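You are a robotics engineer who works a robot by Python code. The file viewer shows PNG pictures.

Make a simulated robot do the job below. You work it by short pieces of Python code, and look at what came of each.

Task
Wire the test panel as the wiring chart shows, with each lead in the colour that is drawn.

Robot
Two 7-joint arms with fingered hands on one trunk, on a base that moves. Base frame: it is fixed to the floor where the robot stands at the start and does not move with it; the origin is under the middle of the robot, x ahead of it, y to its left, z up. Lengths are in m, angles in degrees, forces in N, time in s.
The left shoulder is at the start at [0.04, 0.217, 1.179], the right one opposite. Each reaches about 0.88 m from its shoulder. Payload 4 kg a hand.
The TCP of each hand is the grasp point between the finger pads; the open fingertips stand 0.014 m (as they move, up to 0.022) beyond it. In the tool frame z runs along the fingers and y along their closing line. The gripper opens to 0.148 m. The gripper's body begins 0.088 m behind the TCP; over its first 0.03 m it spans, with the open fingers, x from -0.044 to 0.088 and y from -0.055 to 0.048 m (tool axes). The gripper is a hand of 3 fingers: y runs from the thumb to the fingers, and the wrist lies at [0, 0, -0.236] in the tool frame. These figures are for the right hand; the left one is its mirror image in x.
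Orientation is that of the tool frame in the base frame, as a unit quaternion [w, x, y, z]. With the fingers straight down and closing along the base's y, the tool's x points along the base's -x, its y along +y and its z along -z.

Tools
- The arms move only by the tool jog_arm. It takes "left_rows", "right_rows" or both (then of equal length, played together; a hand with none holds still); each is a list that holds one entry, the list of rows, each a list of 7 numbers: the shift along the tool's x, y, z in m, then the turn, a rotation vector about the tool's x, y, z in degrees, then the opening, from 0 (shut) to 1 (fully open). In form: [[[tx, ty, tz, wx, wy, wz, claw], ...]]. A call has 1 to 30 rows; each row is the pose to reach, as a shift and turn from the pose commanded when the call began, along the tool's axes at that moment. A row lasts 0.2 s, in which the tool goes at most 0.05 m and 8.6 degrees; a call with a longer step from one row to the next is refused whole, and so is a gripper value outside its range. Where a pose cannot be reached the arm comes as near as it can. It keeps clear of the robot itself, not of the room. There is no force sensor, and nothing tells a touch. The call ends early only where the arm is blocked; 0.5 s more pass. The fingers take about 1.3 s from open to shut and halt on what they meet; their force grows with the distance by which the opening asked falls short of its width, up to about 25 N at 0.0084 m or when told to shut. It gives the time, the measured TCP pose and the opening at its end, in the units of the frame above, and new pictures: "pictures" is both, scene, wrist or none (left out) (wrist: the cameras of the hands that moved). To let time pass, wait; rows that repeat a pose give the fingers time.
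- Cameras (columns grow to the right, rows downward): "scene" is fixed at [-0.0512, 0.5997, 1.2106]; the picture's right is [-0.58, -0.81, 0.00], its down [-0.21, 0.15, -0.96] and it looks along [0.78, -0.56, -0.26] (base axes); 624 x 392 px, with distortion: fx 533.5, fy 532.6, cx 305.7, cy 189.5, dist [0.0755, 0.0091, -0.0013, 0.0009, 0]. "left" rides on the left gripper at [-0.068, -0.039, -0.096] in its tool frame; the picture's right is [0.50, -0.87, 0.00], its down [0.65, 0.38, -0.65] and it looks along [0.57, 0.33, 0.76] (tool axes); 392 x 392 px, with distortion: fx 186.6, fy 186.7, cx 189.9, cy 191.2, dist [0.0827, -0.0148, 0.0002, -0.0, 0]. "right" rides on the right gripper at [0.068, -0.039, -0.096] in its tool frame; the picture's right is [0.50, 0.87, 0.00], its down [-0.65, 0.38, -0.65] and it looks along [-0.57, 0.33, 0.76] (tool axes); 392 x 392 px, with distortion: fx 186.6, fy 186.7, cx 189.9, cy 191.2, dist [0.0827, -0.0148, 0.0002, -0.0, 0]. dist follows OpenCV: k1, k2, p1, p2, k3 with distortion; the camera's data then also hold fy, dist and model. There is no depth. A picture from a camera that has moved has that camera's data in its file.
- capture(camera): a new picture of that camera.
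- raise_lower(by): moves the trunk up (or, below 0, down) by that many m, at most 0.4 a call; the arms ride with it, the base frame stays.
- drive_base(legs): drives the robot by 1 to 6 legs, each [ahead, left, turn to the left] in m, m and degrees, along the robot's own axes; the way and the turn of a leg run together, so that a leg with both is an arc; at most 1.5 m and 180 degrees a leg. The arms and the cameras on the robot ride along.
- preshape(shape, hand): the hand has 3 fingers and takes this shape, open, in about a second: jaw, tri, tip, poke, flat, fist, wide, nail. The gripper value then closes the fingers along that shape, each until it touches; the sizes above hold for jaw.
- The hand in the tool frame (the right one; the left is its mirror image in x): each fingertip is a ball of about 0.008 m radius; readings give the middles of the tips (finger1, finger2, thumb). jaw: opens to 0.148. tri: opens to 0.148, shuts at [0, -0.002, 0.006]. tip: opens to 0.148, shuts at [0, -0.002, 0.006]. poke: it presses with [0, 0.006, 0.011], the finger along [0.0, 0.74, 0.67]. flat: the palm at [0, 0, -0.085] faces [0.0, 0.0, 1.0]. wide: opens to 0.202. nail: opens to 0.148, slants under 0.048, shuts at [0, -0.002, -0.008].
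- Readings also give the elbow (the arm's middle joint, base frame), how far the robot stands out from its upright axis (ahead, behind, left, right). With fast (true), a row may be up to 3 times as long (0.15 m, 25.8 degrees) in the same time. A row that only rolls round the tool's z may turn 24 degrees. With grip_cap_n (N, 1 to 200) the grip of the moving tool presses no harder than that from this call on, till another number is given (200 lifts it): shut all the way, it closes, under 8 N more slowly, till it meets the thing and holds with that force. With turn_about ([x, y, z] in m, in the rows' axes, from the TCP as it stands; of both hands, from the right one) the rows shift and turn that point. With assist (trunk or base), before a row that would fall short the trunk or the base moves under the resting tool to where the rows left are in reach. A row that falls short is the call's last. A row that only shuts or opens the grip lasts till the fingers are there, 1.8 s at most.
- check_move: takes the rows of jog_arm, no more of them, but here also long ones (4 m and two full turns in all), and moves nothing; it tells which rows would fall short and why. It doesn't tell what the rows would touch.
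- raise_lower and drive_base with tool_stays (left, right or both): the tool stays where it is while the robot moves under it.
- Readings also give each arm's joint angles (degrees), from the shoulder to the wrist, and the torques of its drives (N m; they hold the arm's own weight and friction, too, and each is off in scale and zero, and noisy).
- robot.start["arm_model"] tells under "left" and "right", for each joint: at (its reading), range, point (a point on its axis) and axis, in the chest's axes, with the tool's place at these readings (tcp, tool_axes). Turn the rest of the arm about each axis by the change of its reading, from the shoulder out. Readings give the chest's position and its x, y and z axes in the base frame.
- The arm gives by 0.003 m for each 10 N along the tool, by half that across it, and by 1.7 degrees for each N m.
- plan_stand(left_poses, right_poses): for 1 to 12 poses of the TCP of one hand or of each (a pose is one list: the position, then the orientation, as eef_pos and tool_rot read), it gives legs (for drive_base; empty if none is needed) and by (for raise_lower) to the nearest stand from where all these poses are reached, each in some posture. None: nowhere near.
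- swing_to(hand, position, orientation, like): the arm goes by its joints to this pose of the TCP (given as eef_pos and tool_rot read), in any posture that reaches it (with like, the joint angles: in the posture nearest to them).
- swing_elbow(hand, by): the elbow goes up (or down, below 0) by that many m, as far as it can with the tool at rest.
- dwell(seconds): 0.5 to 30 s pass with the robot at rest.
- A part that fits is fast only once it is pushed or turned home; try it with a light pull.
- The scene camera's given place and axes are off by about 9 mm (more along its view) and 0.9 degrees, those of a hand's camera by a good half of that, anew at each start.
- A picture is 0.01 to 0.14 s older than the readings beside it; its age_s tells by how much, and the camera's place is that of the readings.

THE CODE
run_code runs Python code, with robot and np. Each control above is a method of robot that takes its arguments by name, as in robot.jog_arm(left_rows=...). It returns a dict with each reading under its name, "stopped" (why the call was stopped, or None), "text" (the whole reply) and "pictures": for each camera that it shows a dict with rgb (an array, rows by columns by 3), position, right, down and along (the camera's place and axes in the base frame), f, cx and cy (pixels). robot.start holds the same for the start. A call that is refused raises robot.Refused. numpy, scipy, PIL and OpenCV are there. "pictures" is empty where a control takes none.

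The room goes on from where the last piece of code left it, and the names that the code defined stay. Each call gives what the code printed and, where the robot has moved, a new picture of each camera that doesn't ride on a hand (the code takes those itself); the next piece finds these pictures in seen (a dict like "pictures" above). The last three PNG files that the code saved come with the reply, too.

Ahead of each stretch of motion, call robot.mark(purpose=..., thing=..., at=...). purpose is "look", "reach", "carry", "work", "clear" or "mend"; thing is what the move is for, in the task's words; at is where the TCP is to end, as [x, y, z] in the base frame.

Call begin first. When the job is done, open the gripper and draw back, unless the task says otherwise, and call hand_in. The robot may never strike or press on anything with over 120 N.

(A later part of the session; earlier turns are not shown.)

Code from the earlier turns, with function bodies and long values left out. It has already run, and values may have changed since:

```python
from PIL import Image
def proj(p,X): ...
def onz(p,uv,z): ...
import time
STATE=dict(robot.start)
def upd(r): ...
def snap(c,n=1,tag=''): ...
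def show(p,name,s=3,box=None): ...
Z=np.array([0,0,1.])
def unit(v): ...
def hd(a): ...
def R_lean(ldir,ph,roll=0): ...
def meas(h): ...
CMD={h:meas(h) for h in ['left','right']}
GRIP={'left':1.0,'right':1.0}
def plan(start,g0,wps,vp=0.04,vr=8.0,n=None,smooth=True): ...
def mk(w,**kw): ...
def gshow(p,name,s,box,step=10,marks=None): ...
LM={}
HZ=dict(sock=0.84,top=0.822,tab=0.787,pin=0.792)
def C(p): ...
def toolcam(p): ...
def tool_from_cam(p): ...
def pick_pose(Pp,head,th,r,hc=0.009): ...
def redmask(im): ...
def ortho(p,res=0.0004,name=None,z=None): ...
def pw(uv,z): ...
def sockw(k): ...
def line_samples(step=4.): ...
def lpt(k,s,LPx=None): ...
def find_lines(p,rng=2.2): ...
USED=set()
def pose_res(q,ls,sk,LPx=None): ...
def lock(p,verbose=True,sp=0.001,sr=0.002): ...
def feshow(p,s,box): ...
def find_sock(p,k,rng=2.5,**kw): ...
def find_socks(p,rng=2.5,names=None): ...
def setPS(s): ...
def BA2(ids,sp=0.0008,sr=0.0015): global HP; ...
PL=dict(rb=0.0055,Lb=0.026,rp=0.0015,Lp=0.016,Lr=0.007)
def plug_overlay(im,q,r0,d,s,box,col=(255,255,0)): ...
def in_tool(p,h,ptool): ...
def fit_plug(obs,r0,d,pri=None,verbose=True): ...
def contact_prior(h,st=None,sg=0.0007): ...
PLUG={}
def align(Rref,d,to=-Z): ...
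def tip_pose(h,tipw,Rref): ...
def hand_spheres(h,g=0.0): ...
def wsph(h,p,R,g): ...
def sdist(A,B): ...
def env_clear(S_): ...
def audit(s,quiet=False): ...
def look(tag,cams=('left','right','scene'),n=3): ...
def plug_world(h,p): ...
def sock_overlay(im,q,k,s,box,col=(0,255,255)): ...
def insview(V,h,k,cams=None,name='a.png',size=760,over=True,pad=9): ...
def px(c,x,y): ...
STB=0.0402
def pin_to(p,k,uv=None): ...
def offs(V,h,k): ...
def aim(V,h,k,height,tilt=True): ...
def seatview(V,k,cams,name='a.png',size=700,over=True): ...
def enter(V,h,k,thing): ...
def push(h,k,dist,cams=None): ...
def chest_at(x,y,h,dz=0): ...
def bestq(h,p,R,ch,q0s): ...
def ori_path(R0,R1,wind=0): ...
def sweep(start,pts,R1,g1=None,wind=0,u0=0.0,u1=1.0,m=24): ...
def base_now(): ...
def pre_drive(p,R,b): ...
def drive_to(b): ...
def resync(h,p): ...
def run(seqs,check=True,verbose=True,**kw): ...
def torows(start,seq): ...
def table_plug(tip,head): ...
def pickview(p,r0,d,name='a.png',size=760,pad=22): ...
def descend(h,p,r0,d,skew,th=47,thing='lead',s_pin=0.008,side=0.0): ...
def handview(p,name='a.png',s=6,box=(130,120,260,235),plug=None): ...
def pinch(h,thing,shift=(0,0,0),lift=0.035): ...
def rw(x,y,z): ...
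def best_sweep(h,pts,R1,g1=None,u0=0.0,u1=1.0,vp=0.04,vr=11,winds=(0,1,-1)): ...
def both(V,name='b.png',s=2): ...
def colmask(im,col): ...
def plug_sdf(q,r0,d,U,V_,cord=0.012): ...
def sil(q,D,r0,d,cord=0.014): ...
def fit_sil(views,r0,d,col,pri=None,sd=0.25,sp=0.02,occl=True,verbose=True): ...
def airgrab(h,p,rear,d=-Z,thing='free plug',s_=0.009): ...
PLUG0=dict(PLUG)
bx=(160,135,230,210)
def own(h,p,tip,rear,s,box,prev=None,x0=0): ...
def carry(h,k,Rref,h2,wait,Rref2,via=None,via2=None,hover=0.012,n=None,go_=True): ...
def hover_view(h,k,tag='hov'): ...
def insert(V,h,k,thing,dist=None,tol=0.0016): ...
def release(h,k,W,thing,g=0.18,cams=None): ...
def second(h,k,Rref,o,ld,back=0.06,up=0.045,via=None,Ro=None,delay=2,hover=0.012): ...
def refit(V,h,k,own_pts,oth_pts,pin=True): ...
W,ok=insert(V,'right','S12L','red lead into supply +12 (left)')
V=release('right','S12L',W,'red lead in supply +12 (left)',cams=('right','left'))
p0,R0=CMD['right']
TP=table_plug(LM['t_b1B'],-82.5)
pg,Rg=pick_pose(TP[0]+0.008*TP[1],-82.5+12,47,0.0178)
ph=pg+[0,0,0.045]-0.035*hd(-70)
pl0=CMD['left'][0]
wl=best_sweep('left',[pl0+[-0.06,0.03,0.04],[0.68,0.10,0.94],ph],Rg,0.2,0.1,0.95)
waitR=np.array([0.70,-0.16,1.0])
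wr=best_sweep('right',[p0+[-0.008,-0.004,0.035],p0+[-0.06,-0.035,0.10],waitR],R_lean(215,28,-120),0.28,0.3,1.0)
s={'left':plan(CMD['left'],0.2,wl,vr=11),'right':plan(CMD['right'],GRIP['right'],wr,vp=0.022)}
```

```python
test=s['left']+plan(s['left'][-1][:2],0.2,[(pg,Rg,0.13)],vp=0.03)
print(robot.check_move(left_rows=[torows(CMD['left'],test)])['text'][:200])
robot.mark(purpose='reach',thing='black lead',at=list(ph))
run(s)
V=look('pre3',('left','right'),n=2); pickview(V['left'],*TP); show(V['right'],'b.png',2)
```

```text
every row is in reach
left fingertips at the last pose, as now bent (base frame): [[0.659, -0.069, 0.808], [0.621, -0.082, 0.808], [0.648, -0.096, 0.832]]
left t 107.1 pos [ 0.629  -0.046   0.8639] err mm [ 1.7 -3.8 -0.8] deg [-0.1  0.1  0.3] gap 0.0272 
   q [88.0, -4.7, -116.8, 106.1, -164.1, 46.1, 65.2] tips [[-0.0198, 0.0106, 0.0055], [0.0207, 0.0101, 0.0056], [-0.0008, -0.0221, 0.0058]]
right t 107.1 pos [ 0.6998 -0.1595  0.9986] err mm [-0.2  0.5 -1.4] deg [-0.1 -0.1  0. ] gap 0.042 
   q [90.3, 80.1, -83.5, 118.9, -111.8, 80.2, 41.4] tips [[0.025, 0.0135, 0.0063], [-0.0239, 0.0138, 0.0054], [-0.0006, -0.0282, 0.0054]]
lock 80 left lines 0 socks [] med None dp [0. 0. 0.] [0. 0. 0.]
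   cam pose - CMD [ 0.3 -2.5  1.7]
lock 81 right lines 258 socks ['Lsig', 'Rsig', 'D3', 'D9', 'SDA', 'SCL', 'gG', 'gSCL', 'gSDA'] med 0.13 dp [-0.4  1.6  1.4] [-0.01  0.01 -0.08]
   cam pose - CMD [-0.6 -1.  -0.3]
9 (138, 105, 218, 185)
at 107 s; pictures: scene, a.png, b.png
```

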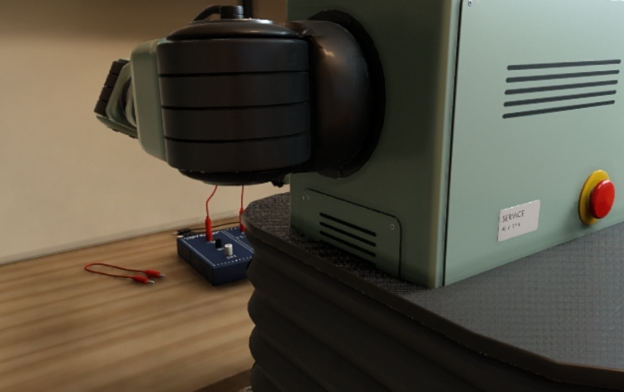

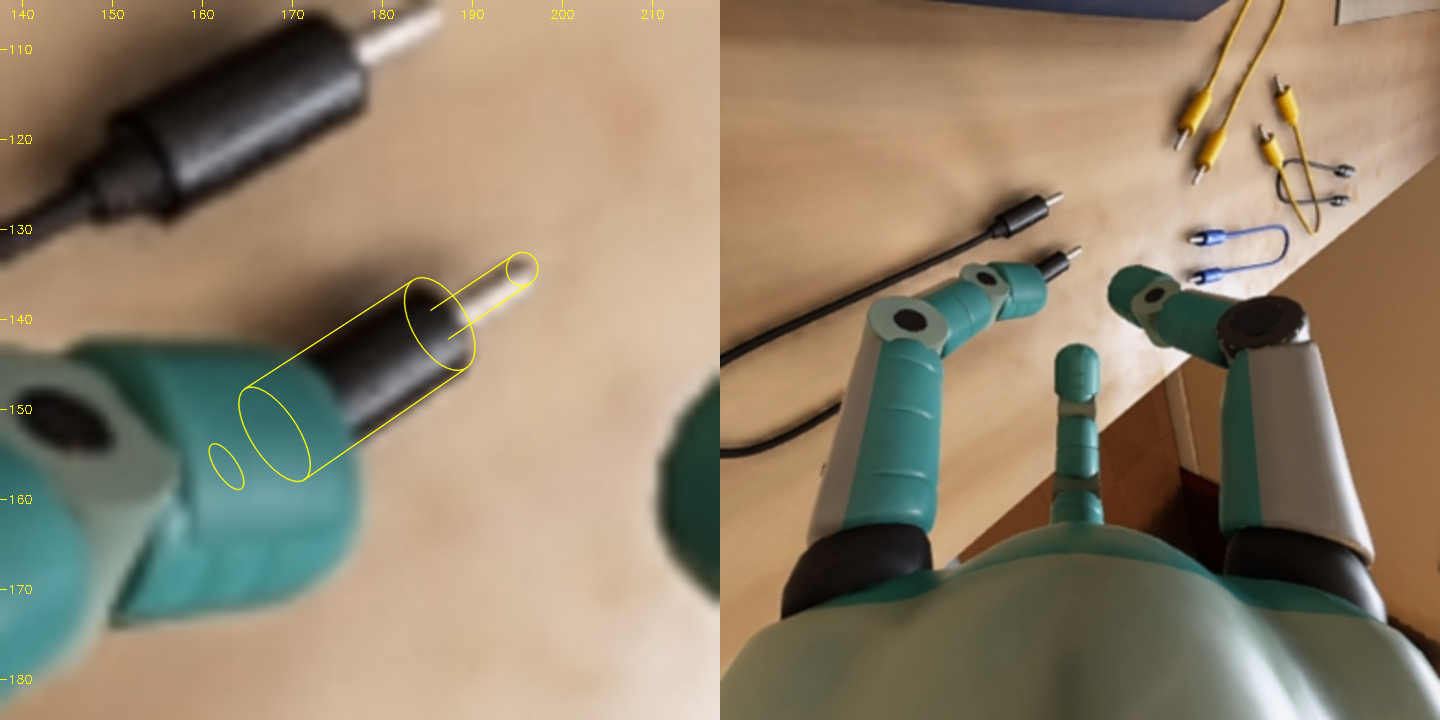

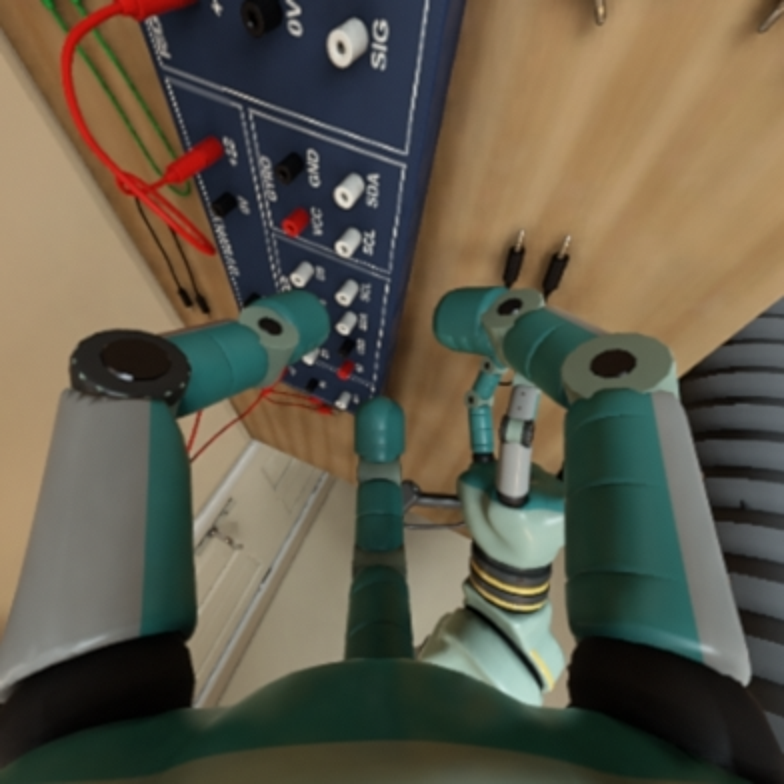

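```python
def pick(h,V,TP,skew,col,thing,th=47,side=0.0,auto=True):
    W=descend(h,V[h],TP[0],TP[1],skew,th=th,thing=thing,side=side); p=W[h]; q=C(p)
    r0,d=fit_sil([q],TP[0],TP[1],col,pri=lambda r,d:np.array([(r[2]-HZ['pin'])/0.0002,d[2]/0.005]),sp=0.003,sd=0.08,verbose=False)
    t,R=tool_from_cam(p); M=t+R@np.array([0,0.0089,0.0058]); n=np.cross(Z,d); s_=(M-r0)@d; lat=(M-r0)@n; print('pinch along %.1f lateral %.1f height %.1f mm'%(s_*1000,lat*1000,(M[2]-HZ['tab'])*1000))
    im0=handview(p,None,5,plug=(R.T@(r0-t),R.T@d))
    if not auto or abs(lat)>0.0028 or abs(s_-0.008)>0.004: Image.fromarray(im0).save('a.png'); print('not closing'); return None
    p2=pinch(h,thing,-0.7*(s_-0.008)*d-0.5*lat*n)
    ref=PLUG0['left'] if h=='left' else tuple(x*[-1,1,1] for x in PLUG0['left'])
    PLUG[h]=fit_sil([toolcam(p2)],*ref,col,pri=contact_prior(h),sp=0.002,sd=0.06)
    global bx; bx=(160,135,230,210) if h=='left' else (152,135,222,210)
    im1=handview(p2,None,8,bx,PLUG[h]); can=np.zeros((600,im0.shape[1],3),np.uint8); can[:im0.shape[0]]=im0
    Image.fromarray(np.hstack([im1,can])).save('a.png'); return p2
pL=pick('left',V,TP,12,'black','black lead')
```

```text
lock 82 left lines 0 socks [] med None dp [0. 0. 0.] [0. 0. 0.]
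   cam pose - CMD [ 0.4 -1.6 -0.8]
plug rear in tool (by pose) [-1.8 17.5  0.9] [[-0.0152, 0.0081, 0.0061], [0.0146, 0.0079, 0.0056], [-0.0005, -0.0185, 0.0052]]
pinch along 14.3 lateral -5.2 height 8.2 mm
not closing
at 109 s; pictures: scene, a.png
```

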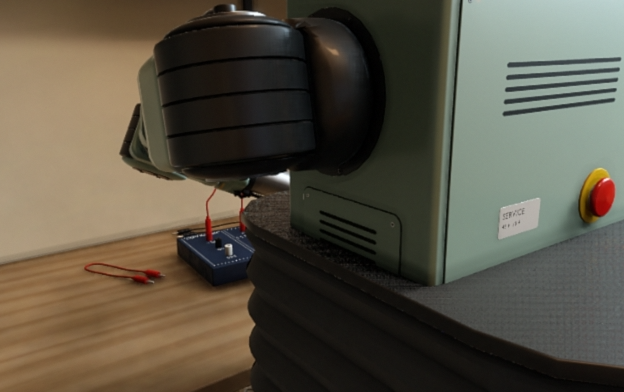

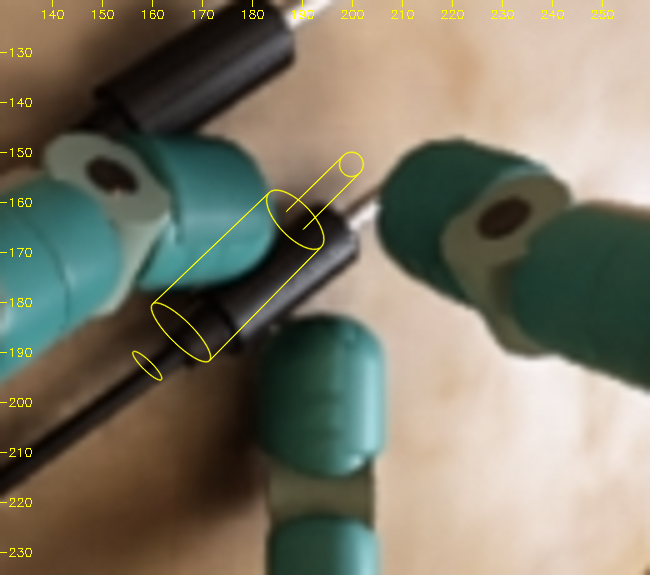

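```python
pL=pinch('left','black lead',-0.0005*TP[1]+0.0007*hd(7.5))
PLUG['left']=(np.array([-0.0004,0.0139,0.0032]),unit([0.044,-0.781,0.622])); bx=(160,135,230,210)
handview(pL,'a.png',9,bx,PLUG['left'])
```

```text
[[-0.0099, 0.0008, 0.0026], [0.0102, 0.0008, 0.0023], [-0.0002, -0.0045, 0.0001]] 0.0152
at 111 s; pictures: scene, a.png
```

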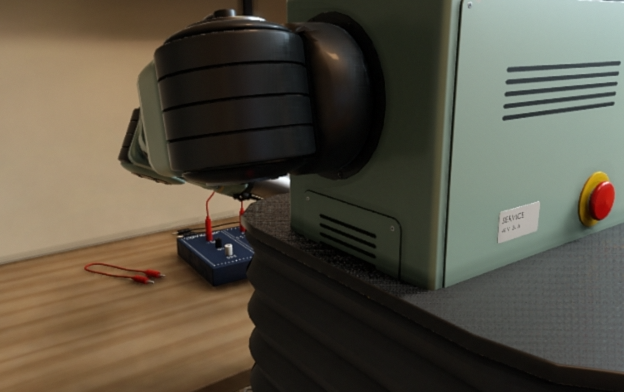

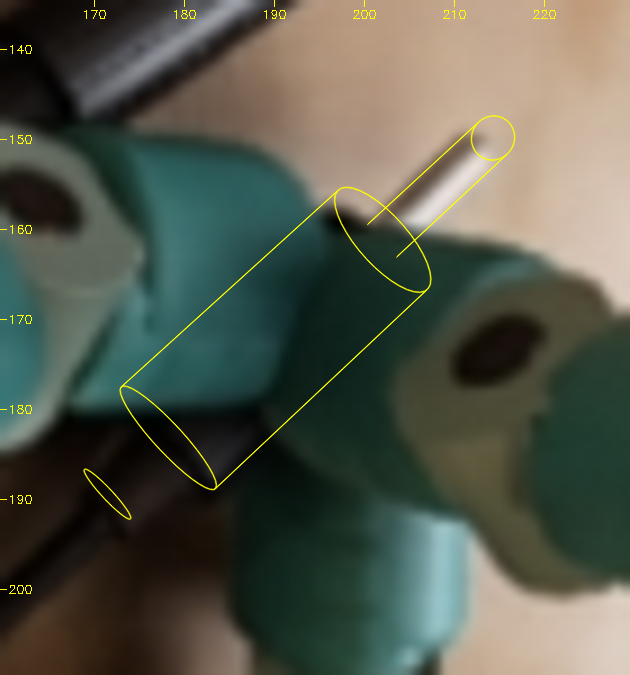

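```python
def hang(h,pts,ld,ow,oR,thing,ovia=None,u0=0.12,og=0.3,frac=0.5,ph=50):
    o='right' if h=='left' else 'left'
    wl=best_sweep(h,pts,R_lean(ld,ph),0,u0,1.0); a=plan(CMD[h],0,wl,vp=0.028,vr=10)
    wr=best_sweep(o,(ovia or [])+[ow],oR,og); b=plan(CMD[o],GRIP[o],wr,vp=0.028,vr=11); k=max(len(a)+1-len(b),0)
    s={h:a,o:[(CMD[o][0],CMD[o][1],GRIP[o])]*k+b}; audit(s); robot.mark(purpose='carry',thing=thing,at=list(pts[-1])); return s
p0=CMD['left'][0]; resync('right',V['right']); Rw=R_lean(215,28,-120)
s=hang('left',[p0+[0,0.01,0.07],p0+[0.04,0.12,0.24],[0.73,0.22,1.13]],110,[0.675,0.075,0.96],Rw,'black lead')
run(s); time.sleep(3.3)
V=look('hang3',('left','right'),n=1); both(V)
```

```text
left roll -180 ik 0.0
right roll 0 ik 0.0
rows 23 hand-hand 0.076 at 3 tcp sep max 0.239
  left env (0.0143, 'tab', 0) ik 0.0 [  78.   36.  -52.  114. -116.   86.  160.]
  right env (0.1262, 'panel', 22) ik 0.0 [  84.   47.  -84.  136. -142.   93.   88.]
left t 116.7 pos [0.7314 0.2198 1.1273] err mm [ 1.4 -0.2 -2.7] deg [-0.2 -0.2 -0.4] gap 0.0152 
   q [76.6, 34.5, -48.3, 115.0, -118.3, 89.8, 159.4] tips [[-0.0099, 0.0008, 0.0026], [0.0102, 0.0008, 0.0023], [-0.0002, -0.0045, 0.0001]]
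right t 116.7 pos [0.6765 0.0749 0.9621] err mm [ 1.5 -0.1  2.1] deg [-0.1 -0.1  0. ] gap 0.0451 
   q [87.3, 47.3, -86.8, 136.9, -140.9, 91.0, 90.0] tips [[0.0255, 0.0152, 0.0057], [-0.0257, 0.0152, 0.0058], [0.0, -0.0298, 0.005]]
lock 84 left lines 272 socks ['L0', 'Lsig', 'D3', 'D5', 'D6', 'D9', '5V', 'SDA', 'SCL'] med 0.14 dp [-0.2  0.1  0.2] [ 0.   -0.01  0.06]
   cam pose - CMD [ 0.9  1.5 -2.4]
lock 85 right lines 157 socks ['Lsig', 'D3', '5V'] med 0.15 dp [-0.7  0.3  0.8] [-0.01 -0.02 -0.  ]
   cam pose - CMD [0.2 0.9 0.5]
at 121 s; pictures: scene, b.png
```

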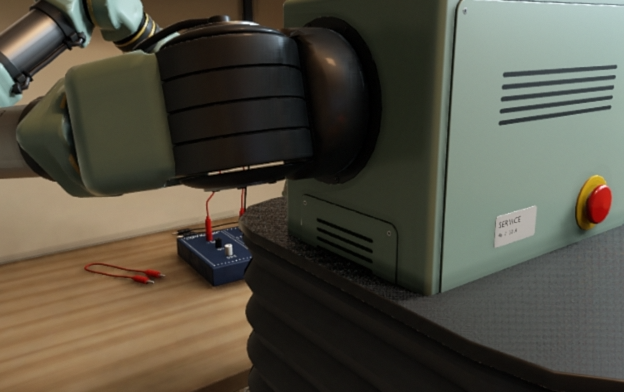

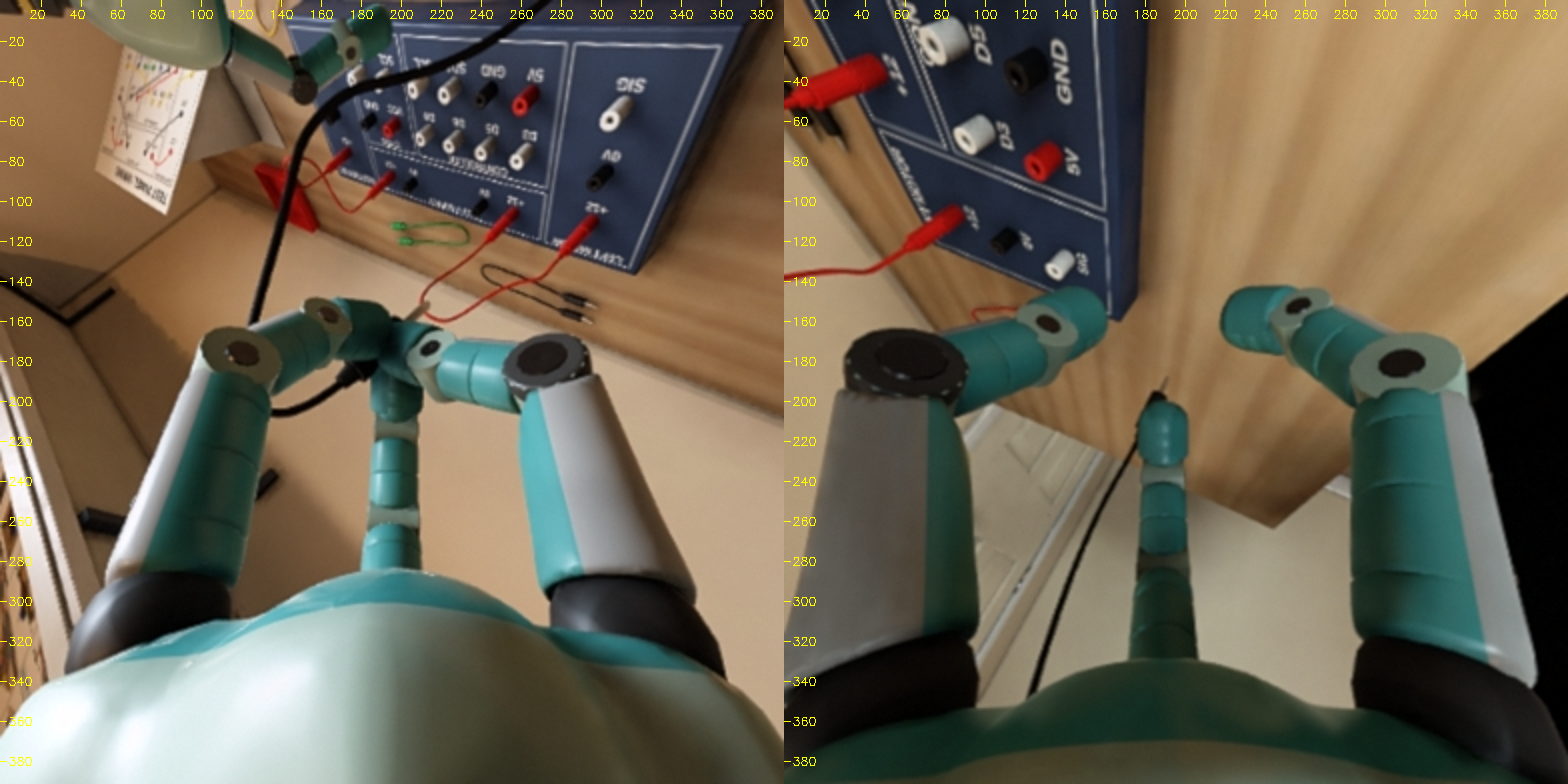

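```python
def air_approach(o,V,uv,s_,ld,Rw,thing,drop=0.197):
    h='right' if o=='left' else 'left'; resync(o,V[o]); zr=meas(h)[0][2]-drop
    g=onz(C(V[o]),np.array(uv,float),zr-s_)[0]; rear=np.r_[g[:2],zr]; print('rear',rear,'rel',rear-meas(h)[0])
    pgr=rear-[0,0,0.009]-Rw@[0,0,0.004]; robot.mark(purpose='reach',thing=thing,at=list(pgr))
    s=mk({o:[(pgr+0.06*hd(ld)+[0,0,0.012],Rw,0.3),(pgr+0.02*hd(ld),Rw,0.3)]},vp=0.02); audit(s); run(s,verbose=False); time.sleep(3.3)
    W=look('round',(o,),n=1); return W,rear
qfar=C(V['right'])
W,rear=air_approach('right',V,(186,198),0.026,222,Rw,'black lead, free plug')
HP_=fit_sil([C(W['right'])],rear,-Z,'black',sd=0.03,sp=0.01); pickview(W['right'],*HP_,size=560)
```

```text
rear [0.7009 0.1935 0.9303] rel [-0.0305 -0.0263 -0.197 ]
rows 8 hand-hand 0.086 at 7 tcp sep max 0.227
  right env (0.0932, 'panel', 7) ik 0.0 [  87.   28.  -94.  128. -149.   91.  102.]
lock 86 right lines 58 socks ['Lsig'] med 0.11 dp [-0.3  1.6  0.4] [ 0.04  0.05 -0.03]
   cam pose - CMD [-0.5  0.8  0.7]
sil fit rear [0.6993 0.1893 0.9323] d [ 0.036 -0.028 -0.999]
5 (126, 130, 220, 224)
at 123 s; pictures: scene, a.png
```

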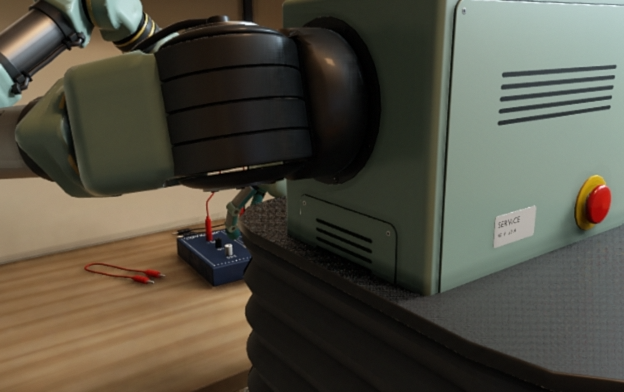

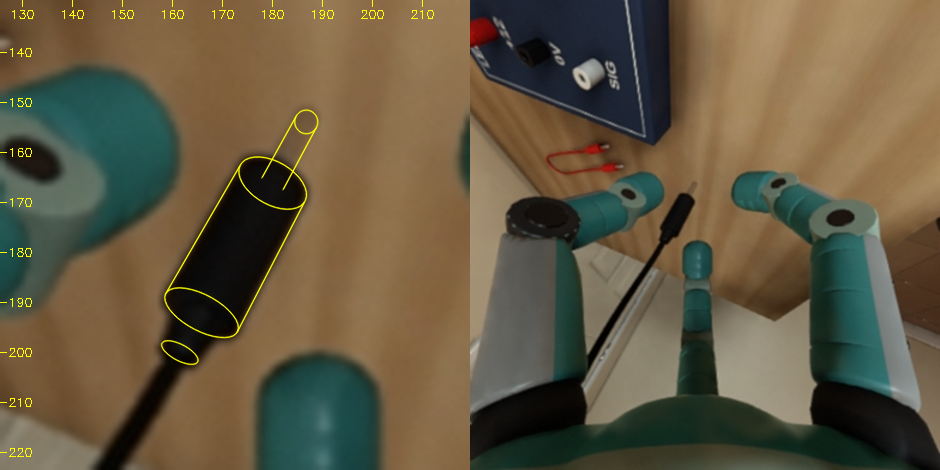

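```python
rear=HP_[0]+0.0015*unit(C(W['right'])['position']-HP_[0])
pR=airgrab('right',W['right'],rear,thing='black lead, free plug')
AX={'right':(np.array([-0.0018,-0.0027,-0.0061]),unit([0.157,0.145,0.977]))}; AX['left']=tuple(x*[-1,1,1] for x in AX['right'])
PLUG['right']=AX['right']; resync('left',V['left'])
handview(pR,'c.png',7,(155,140,225,215),PLUG['right'])
s=carry('left','L0',R_lean(125,50),'right',sockw('L0')+[-0.052,-0.147,0.038],R_lean(212,13,-120),via=[[0.78,0.22,1.03]],via2=[[0.74,0.09,0.95]])
robot.mark(purpose='carry',thing='black lead to left motor 0V',at=list(s['left'][-1][0]))
if STATE['right_finger_gap']>0.012:
    run(s,verbose=False); V=hover_view('left','L0')
```

```text
corr [13.3  7.1  2. ]
[[0.0046, 0.0031, 0.0059], [-0.0056, 0.0031, 0.0061], [0.0004, -0.0066, 0.005]] 0.0001
left roll -12 ik 0.0
right roll 2 ik 0.0
rows 14 hand-hand 0.067 at 2 tcp sep max 0.198
  left env (0.0243, 'L0', 13) ik 0.0 [  49.   18.  -47.   92. -146.   73.  155.]
  right env (0.0564, 'SDA', 10) ik 0.0 [  96.   39. -102.   98. -119.   85.   63.]
at 127 s; pictures: scene, c.png
```

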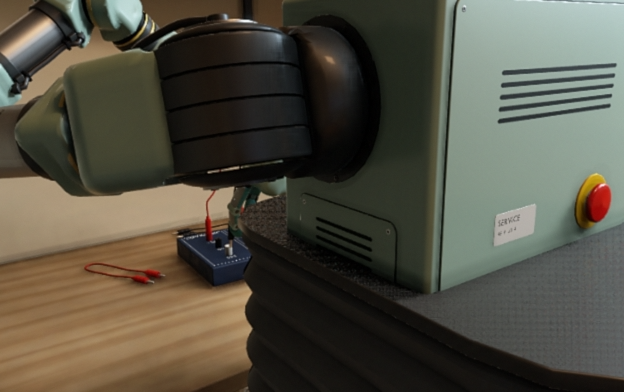

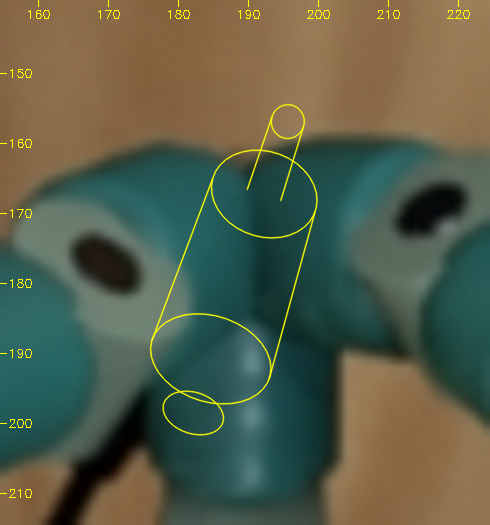

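```python
p0,R0=CMD['right']
robot.mark(purpose='mend',thing='black lead, free plug',at=list(p0))
run({'right':[(p0,R0,0.15),(p0,R0,0.32)]},verbose=False)
fr=[]
for i in range(8):
    a=snap('right',1,'swing'); fr.append(gshow(a,None,2,(120,120,260,260))); time.sleep(0.2)
Image.fromarray(np.vstack([np.hstack(fr[:4]),np.hstack(fr[4:])])).save('a.png')
```

```text
at 129 s; pictures: scene, a.png
```

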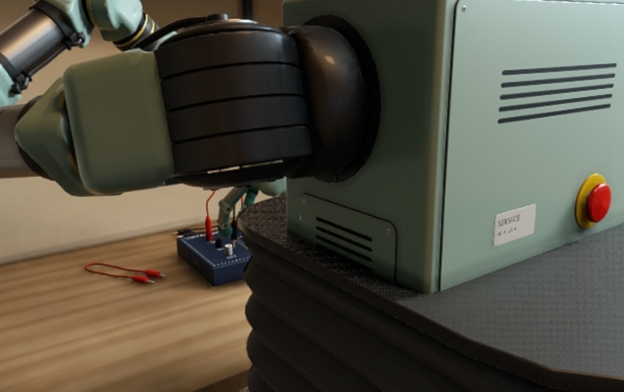

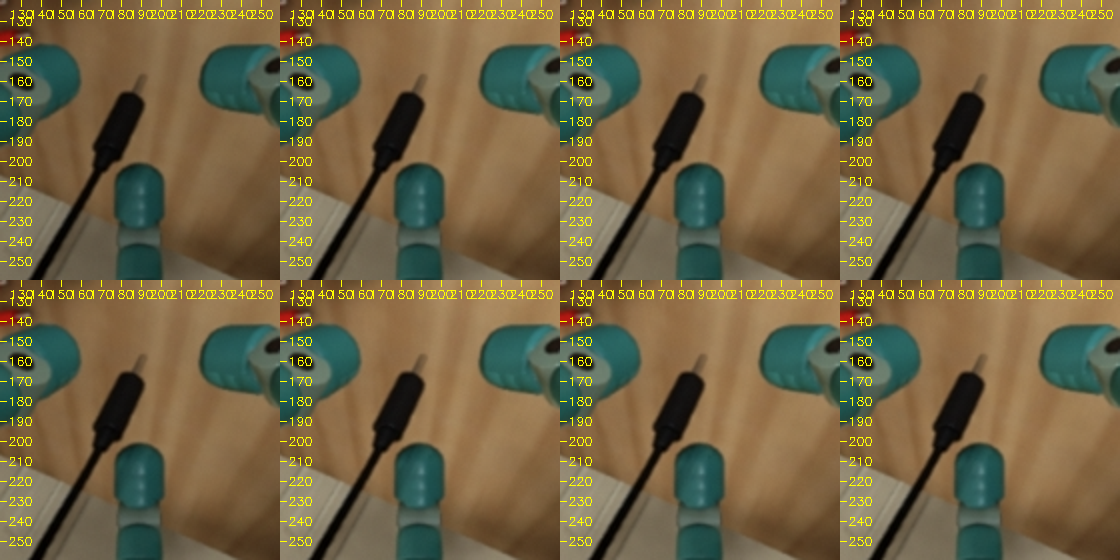

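```python
def hang_samples(o,rear,col,n=3,dt=0.5):
    out=[]
    for i in range(n):
        if i: upd(robot.dwell(seconds=dt))
        p=snap(o,1,'swing'); r,d=fit_sil([toolcam(p)],*rear,col,sd=0.04,sp=0.012,verbose=False); out.append((r,d,p)); print(STATE['t'],(r*1000).round(1),d.round(3))
    return out
t,R=meas('right')
S_=hang_samples('right',(R.T@(HP_[0]+[0.006,0.004,0]-t),R.T@-Z),'black',4)
Image.fromarray(np.hstack([plug_overlay(gshow(p,None,4,(140,135,230,225)),toolcam(p),r,d,4,(140,135,230,225)) for r,d,p in S_])).save('a.png')
```

```text
128.6 [-21.7  -1.8   9.5] [0.405 0.166 0.899]
129.2 [-20.4  -1.7   8.4] [0.406 0.174 0.897]
129.7 [-20.7  -1.3   9. ] [0.406 0.174 0.897]
130.2 [-20.4  -1.4   8.7] [0.409 0.172 0.896]
at 130 s; pictures: scene, a.png
```

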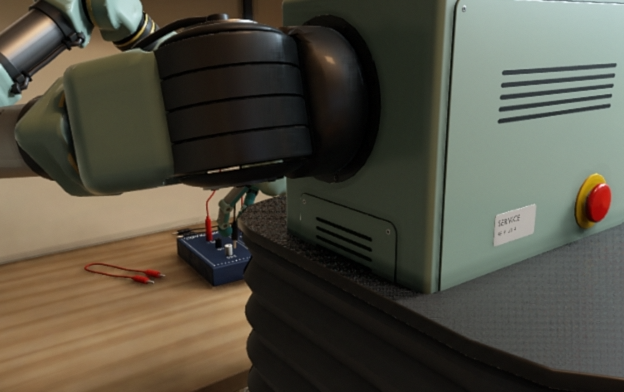

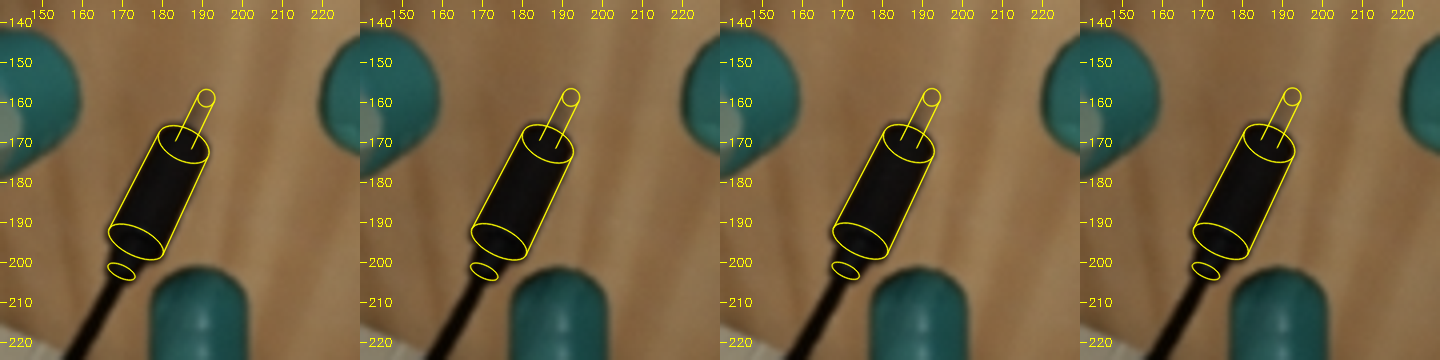

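```python
r,d,p=S_[-1]; lock(p); t,R=tool_from_cam(p); rear=t+R@r; print(rear,R@d,rear-meas('left')[0])
q=C(p); g=onz(q,proj(q,rear)[0],0.931)[0]; print('by height',g)
def air_center(h,p,rear,thing,g=0.3,purpose='reach'):
    t,R=tool_from_cam(p); corr=(rear-0.009*Z)-(t+R@[0,0,0.004]); p0,R0=CMD[h]; robot.mark(purpose=purpose,thing=thing,at=list(p0+corr)); print('corr',(corr*1000).round(1))
    run({h:plan(CMD[h],GRIP[h],[(p0+corr,R0,g)],vp=0.008)},verbose=False)
air_center('right',p,(rear+g)/2,'black lead, free plug',purpose='mend')
t,R=meas('right'); S_=hang_samples('right',(np.array([-0.003,-0.002,-0.004]),R.T@-Z),'black',1)
r,d,p=S_[-1]; Image.fromarray(plug_overlay(gshow(p,None,5,(140,135,240,225)),toolcam(p),r,d,5,(140,135,240,225))).save('a.png')
```

```text
lock 99 right lines 57 socks ['Lsig'] med 0.13 dp [-1.5  1.5  0.1] [ 0.07  0.06 -0.02]
[0.7089 0.2049 0.9283] [ 0.0501 -0.0254 -0.9984] [-0.0225 -0.0152 -0.1987]
by height [0.7074 0.2001 0.931 ]
corr [ 9.2 15.5 -3.2]
131.3 [-15.7  -3.2   7. ] [0.425 0.191 0.885]
at 132 s; pictures: scene, a.png
```

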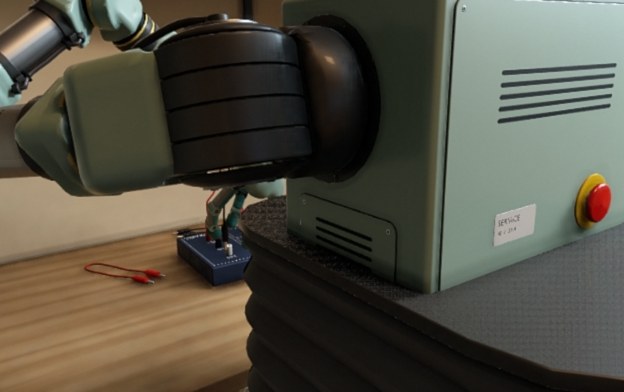

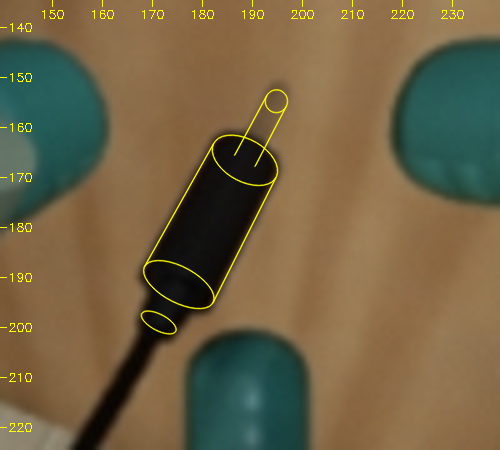

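```python
V2=look('diag',('left','right'),n=1); both(V2)
show(snap('scene',2),'a.png',8,(190,160,290,270))
```

```text
lock 101 left lines 187 socks ['L0', 'Lsig', 'D3', 'D5', 'D6'] med 0.13 dp [-0.3 -0.  -0.5] [0.04 0.06 0.1 ]
   cam pose - CMD [ 0.1  0.7 -0.2]
lock 102 right lines 53 socks ['Lsig'] med 0.15 dp [0.1 1.  1.2] [ 0.03  0.04 -0.04]
   cam pose - CMD [-0.7 -0.3  0.8]
at 132 s; pictures: b.png, a.png
```

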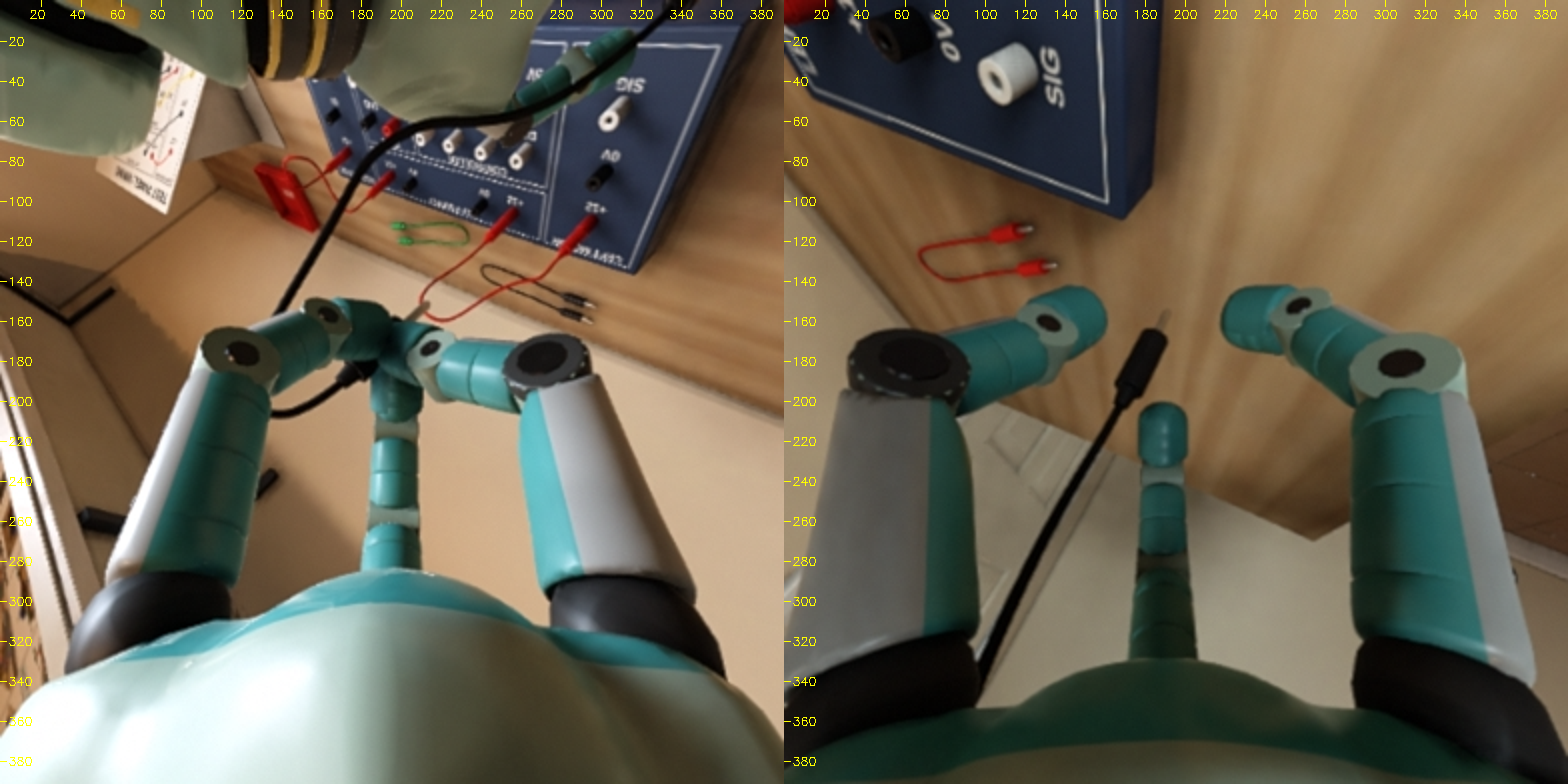

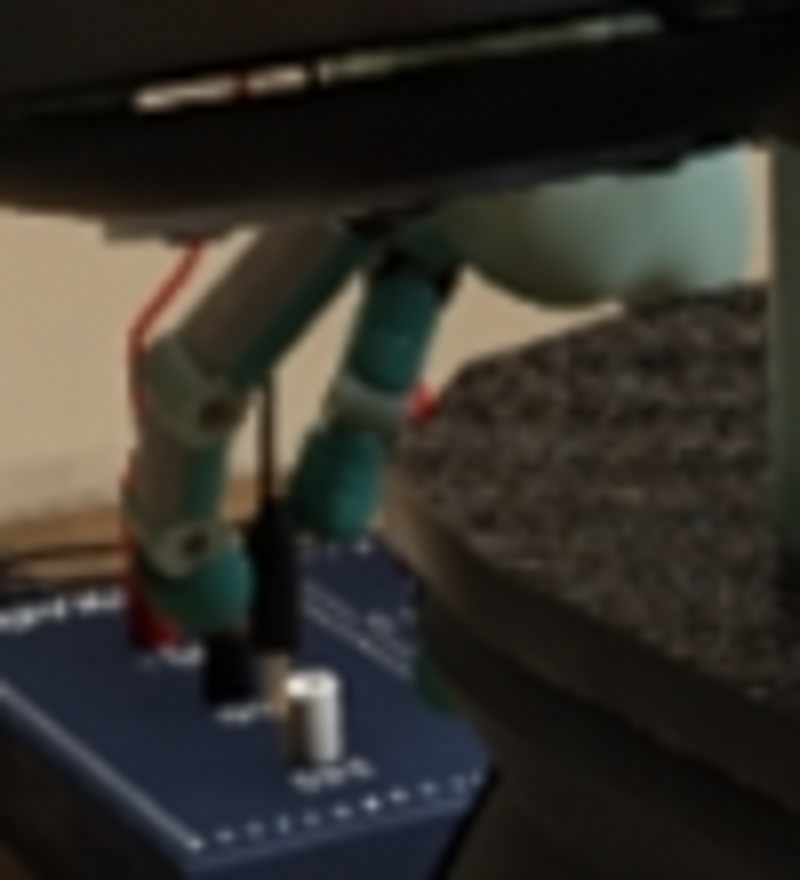

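```python
p0,R0=CMD['right']; gp=p0+R0@[0,0,0.004]; Rw=R_lean(215,38,-120); p1=gp+[-0.002,-0.003,0]-Rw@[0,0,0.004]
robot.mark(purpose='mend',thing='black lead, free plug',at=list(p1))
s=mk({'right':[(p1,Rw,0.3)]},vr=2.5); audit(s); run(s,verbose=False)
t,R=meas('right'); S_=hang_samples('right',(np.array([-0.003,-0.002,-0.004]),R.T@-Z),'black',2)
Image.fromarray(np.hstack([plug_overlay(gshow(p,None,4,(140,130,240,230)),toolcam(p),r,d,4,(140,130,240,230)) for r,d,p in S_])).save('a.png')
```

```text
rows 6 hand-hand 0.061 at 0 tcp sep max 0.207
  right env (0.0838, 'panel', 0) ik 10.3 [  85.   28.  -99.  129. -160.   85.  111.]
133.7 [-8.6 -2.3 -1.2] [0.534 0.242 0.81 ]
135.0 [-3.7 -2.5 -4.6] [0.527 0.248 0.813]
at 135 s; pictures: scene, a.png
```

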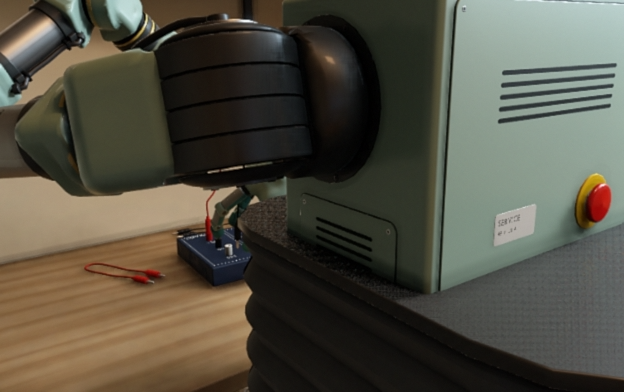

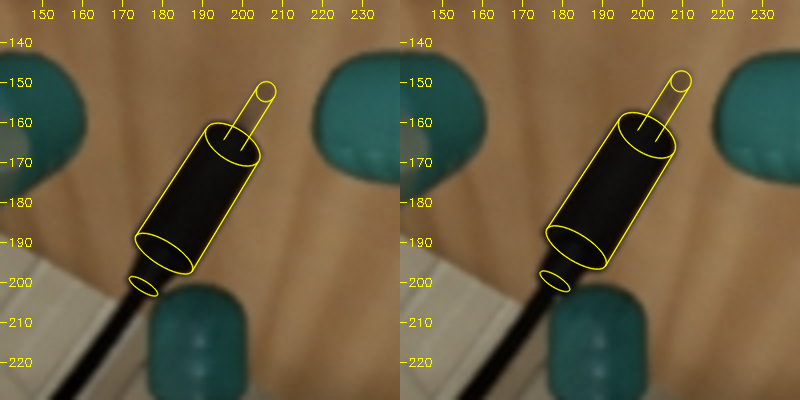

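```python
def air_close(h,thing,corr=(0,0,0)):
    p0,R0=CMD[h]; p1=p0+np.array(corr); robot.mark(purpose='reach',thing=thing,at=list(p1))
    run({h:[(p0+0.6*(p1-p0),R0,0.24),(p1,R0,0.16),(p1,R0,0.08),(p1,R0,0.0)]},verbose=False); p=snap(h,2,'airshut'); print(STATE[h+'_fingertips'],STATE[h+'_finger_gap']); return p
pR=air_close('right','black lead, free plug')
handview(pR,'a.png',8,(155,135,230,215),PLUG['right'])
```

```text
[[0.008, 0.0051, 0.0019], [-0.006, 0.0044, -0.0001], [-0.0002, -0.0124, 0.0035]] 0.0206
at 138 s; pictures: scene, a.png
```

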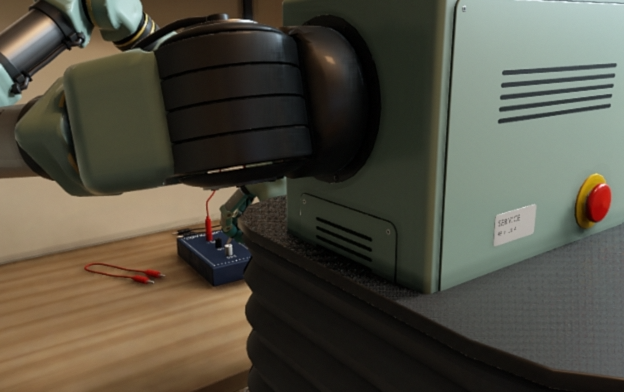

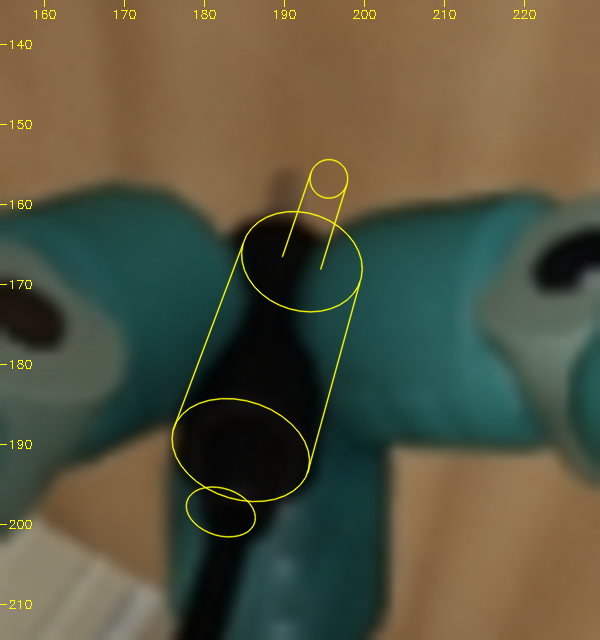

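```python
PLUG['right']=(np.array([-0.0005,-0.002,-0.006]),unit([0.06,0.05,1])); own('right',pR,(288,186),(252,452),8,(155,135,230,215))
s=carry('left','L0',R_lean(125,50),'right',sockw('L0')+[-0.052,-0.147,0.038],R_lean(212,5,-120),via=[[0.78,0.22,1.03]],via2=[[0.74,0.09,0.95]])
robot.mark(purpose='carry',thing='black lead to left motor 0V',at=list(s['left'][-1][0]))
run(s,verbose=False); V=hover_view('left','L0')
```

```text
rear [ 0.3 -2.7 -8.2] d [0.051 0.059 0.997] phi 4.5 tipball [ 2.4 -0.3 31.8] sd 1.03 res [ 0.  -0.1  0.1 -0.2  0.7  0.4 -0.2  0.2 -0.   0.4 -0.3 -1.1]
left roll -12 ik 0.0
right roll 2 ik 0.0
rows 14 hand-hand 0.069 at 2 tcp sep max 0.198
  left env (0.0243, 'L0', 13) ik 0.0 [  49.   18.  -47.   92. -146.   73.  155.]
  right env (0.056, 'SDA', 10) ik 0.0 [  98.   34. -105.   89. -113.   91.   56.]
lock 107 left lines 157 socks [] med 0.11 dp [ 0.2  0.5 -0.4] [0.01 0.01 0.04]
   cam pose - CMD [ 0.6 -0.2 -0.9]
lock 108 right lines 191 socks ['D6', 'D9'] med 0.11 dp [-0.6  2.1  0. ] [-0.07  0.04 -0.03]
   cam pose - CMD [ 0.5 -0.3 -0.8]
tip ball - hole (mm) [ 0.39 -0.13 11.03] tilt [-0.4  0.1]
{'left': (10, (162, 130, 232, 200), 0), 'right': (12, (119, 218, 175, 274), 700)}
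at 142 s; pictures: scene, a.png
```

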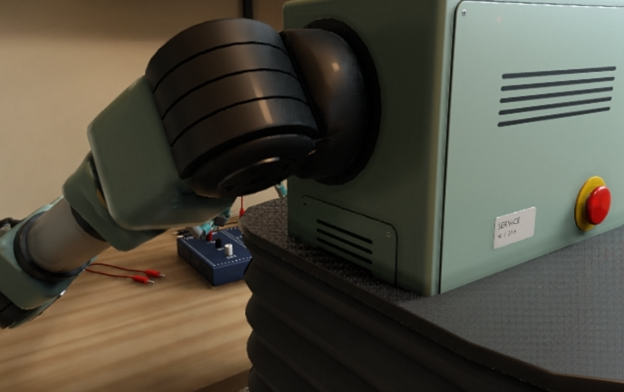

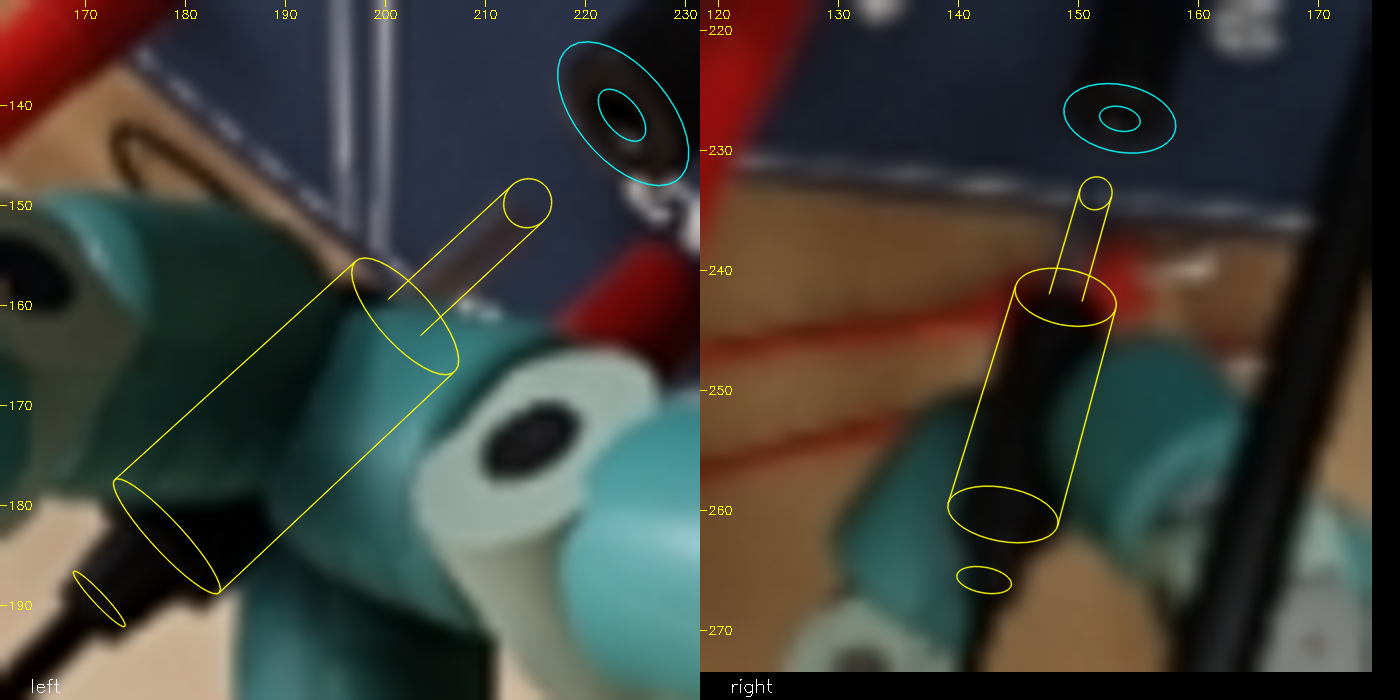

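```python
refit(V,'left','L0',dict(tip=(515,217),rear=(160,543),relief=(95,603)),dict(front=(1063,315),axis=(1083,250),rear=(1003,527),axis2=(986,585)))
W,ok=insert(V,'left','L0','black lead into left motor 0V')
```

```text
rear [-0.6 14.4  2. ] d [ 0.057 -0.769  0.637] phi 50.5 tipball [  1.7 -16.5  27.6] sd 0.51 res [ 0.8 -0.6 -0.5  0.6 -0.9  1.  -0.2 -1.2  1.1  0.1 -0.  -0.5 -0.3  0.2  0.2  0.2  0.2 -0.1  0.3 -0.6]
tip ball - hole (mm) [ 0.79 -0.05 12.2 ] tilt [ 0.9 -0.4]
lock 109 left lines 155 socks [] med 0.14 dp [-0.1  0.7  1.1] [-0.01  0.04  0.06]
   cam pose - CMD [ 0.6  0.6 -0.5]
tip ball - hole (mm) [0.26 0.72 3.97] tilt [ 0.4 -0. ]
   tq [18.21, 0.73, 4.69, 2.88, 0.05, -0.57, -0.08]
lock 110 left lines 146 socks [] med 0.15 dp [-0.   0.8  0.9] [-0.01 -0.    0.04]
   cam pose - CMD [0.3 0.5 0.7]
tip ball - hole (mm) [-0.23 -0.08 -2.75] tilt [ 0.6 -0.1]
   tips [[-0.0099, 0.0008, 0.0026], [0.0102, 0.0008, 0.0023], [-0.0002, -0.0045, 0.0001]] tq [16.57, -0.47, 4.07, 2.54, 0.23, -0.25, -0.03]
lock 111 left lines 117 socks ['D5', 'D9', 'GND'] med 0.17 dp [-1.   1.1 -1.2] [ 0.05  0.04 -0.04]
   cam pose - CMD [ 0.5  1.1 10.7]
lock 112 right lines 179 socks ['D6', 'D9'] med 0.1 dp [-0.4  2.1  0.8] [-0.03  0.04 -0.  ]
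   cam pose - CMD [-0.8  1.   0.4]
tip ball - hole (mm) [  0.36   0.17 -17.11] tilt [ 1.4 -0.7]
   tips [[-0.0103, 0.0027, 0.0031], [0.0108, 0.0031, 0.0027], [0.0006, -0.0009, -0.0017]] tq [7.43, 2.09, -0.13, -1.43, -0.07, 2.17, -0.01]
{'left': (10, (161, 141, 221, 201), 0), 'right': (13, (129, 209, 173, 253), 600)}
at 147 s; pictures: scene, a.png
```

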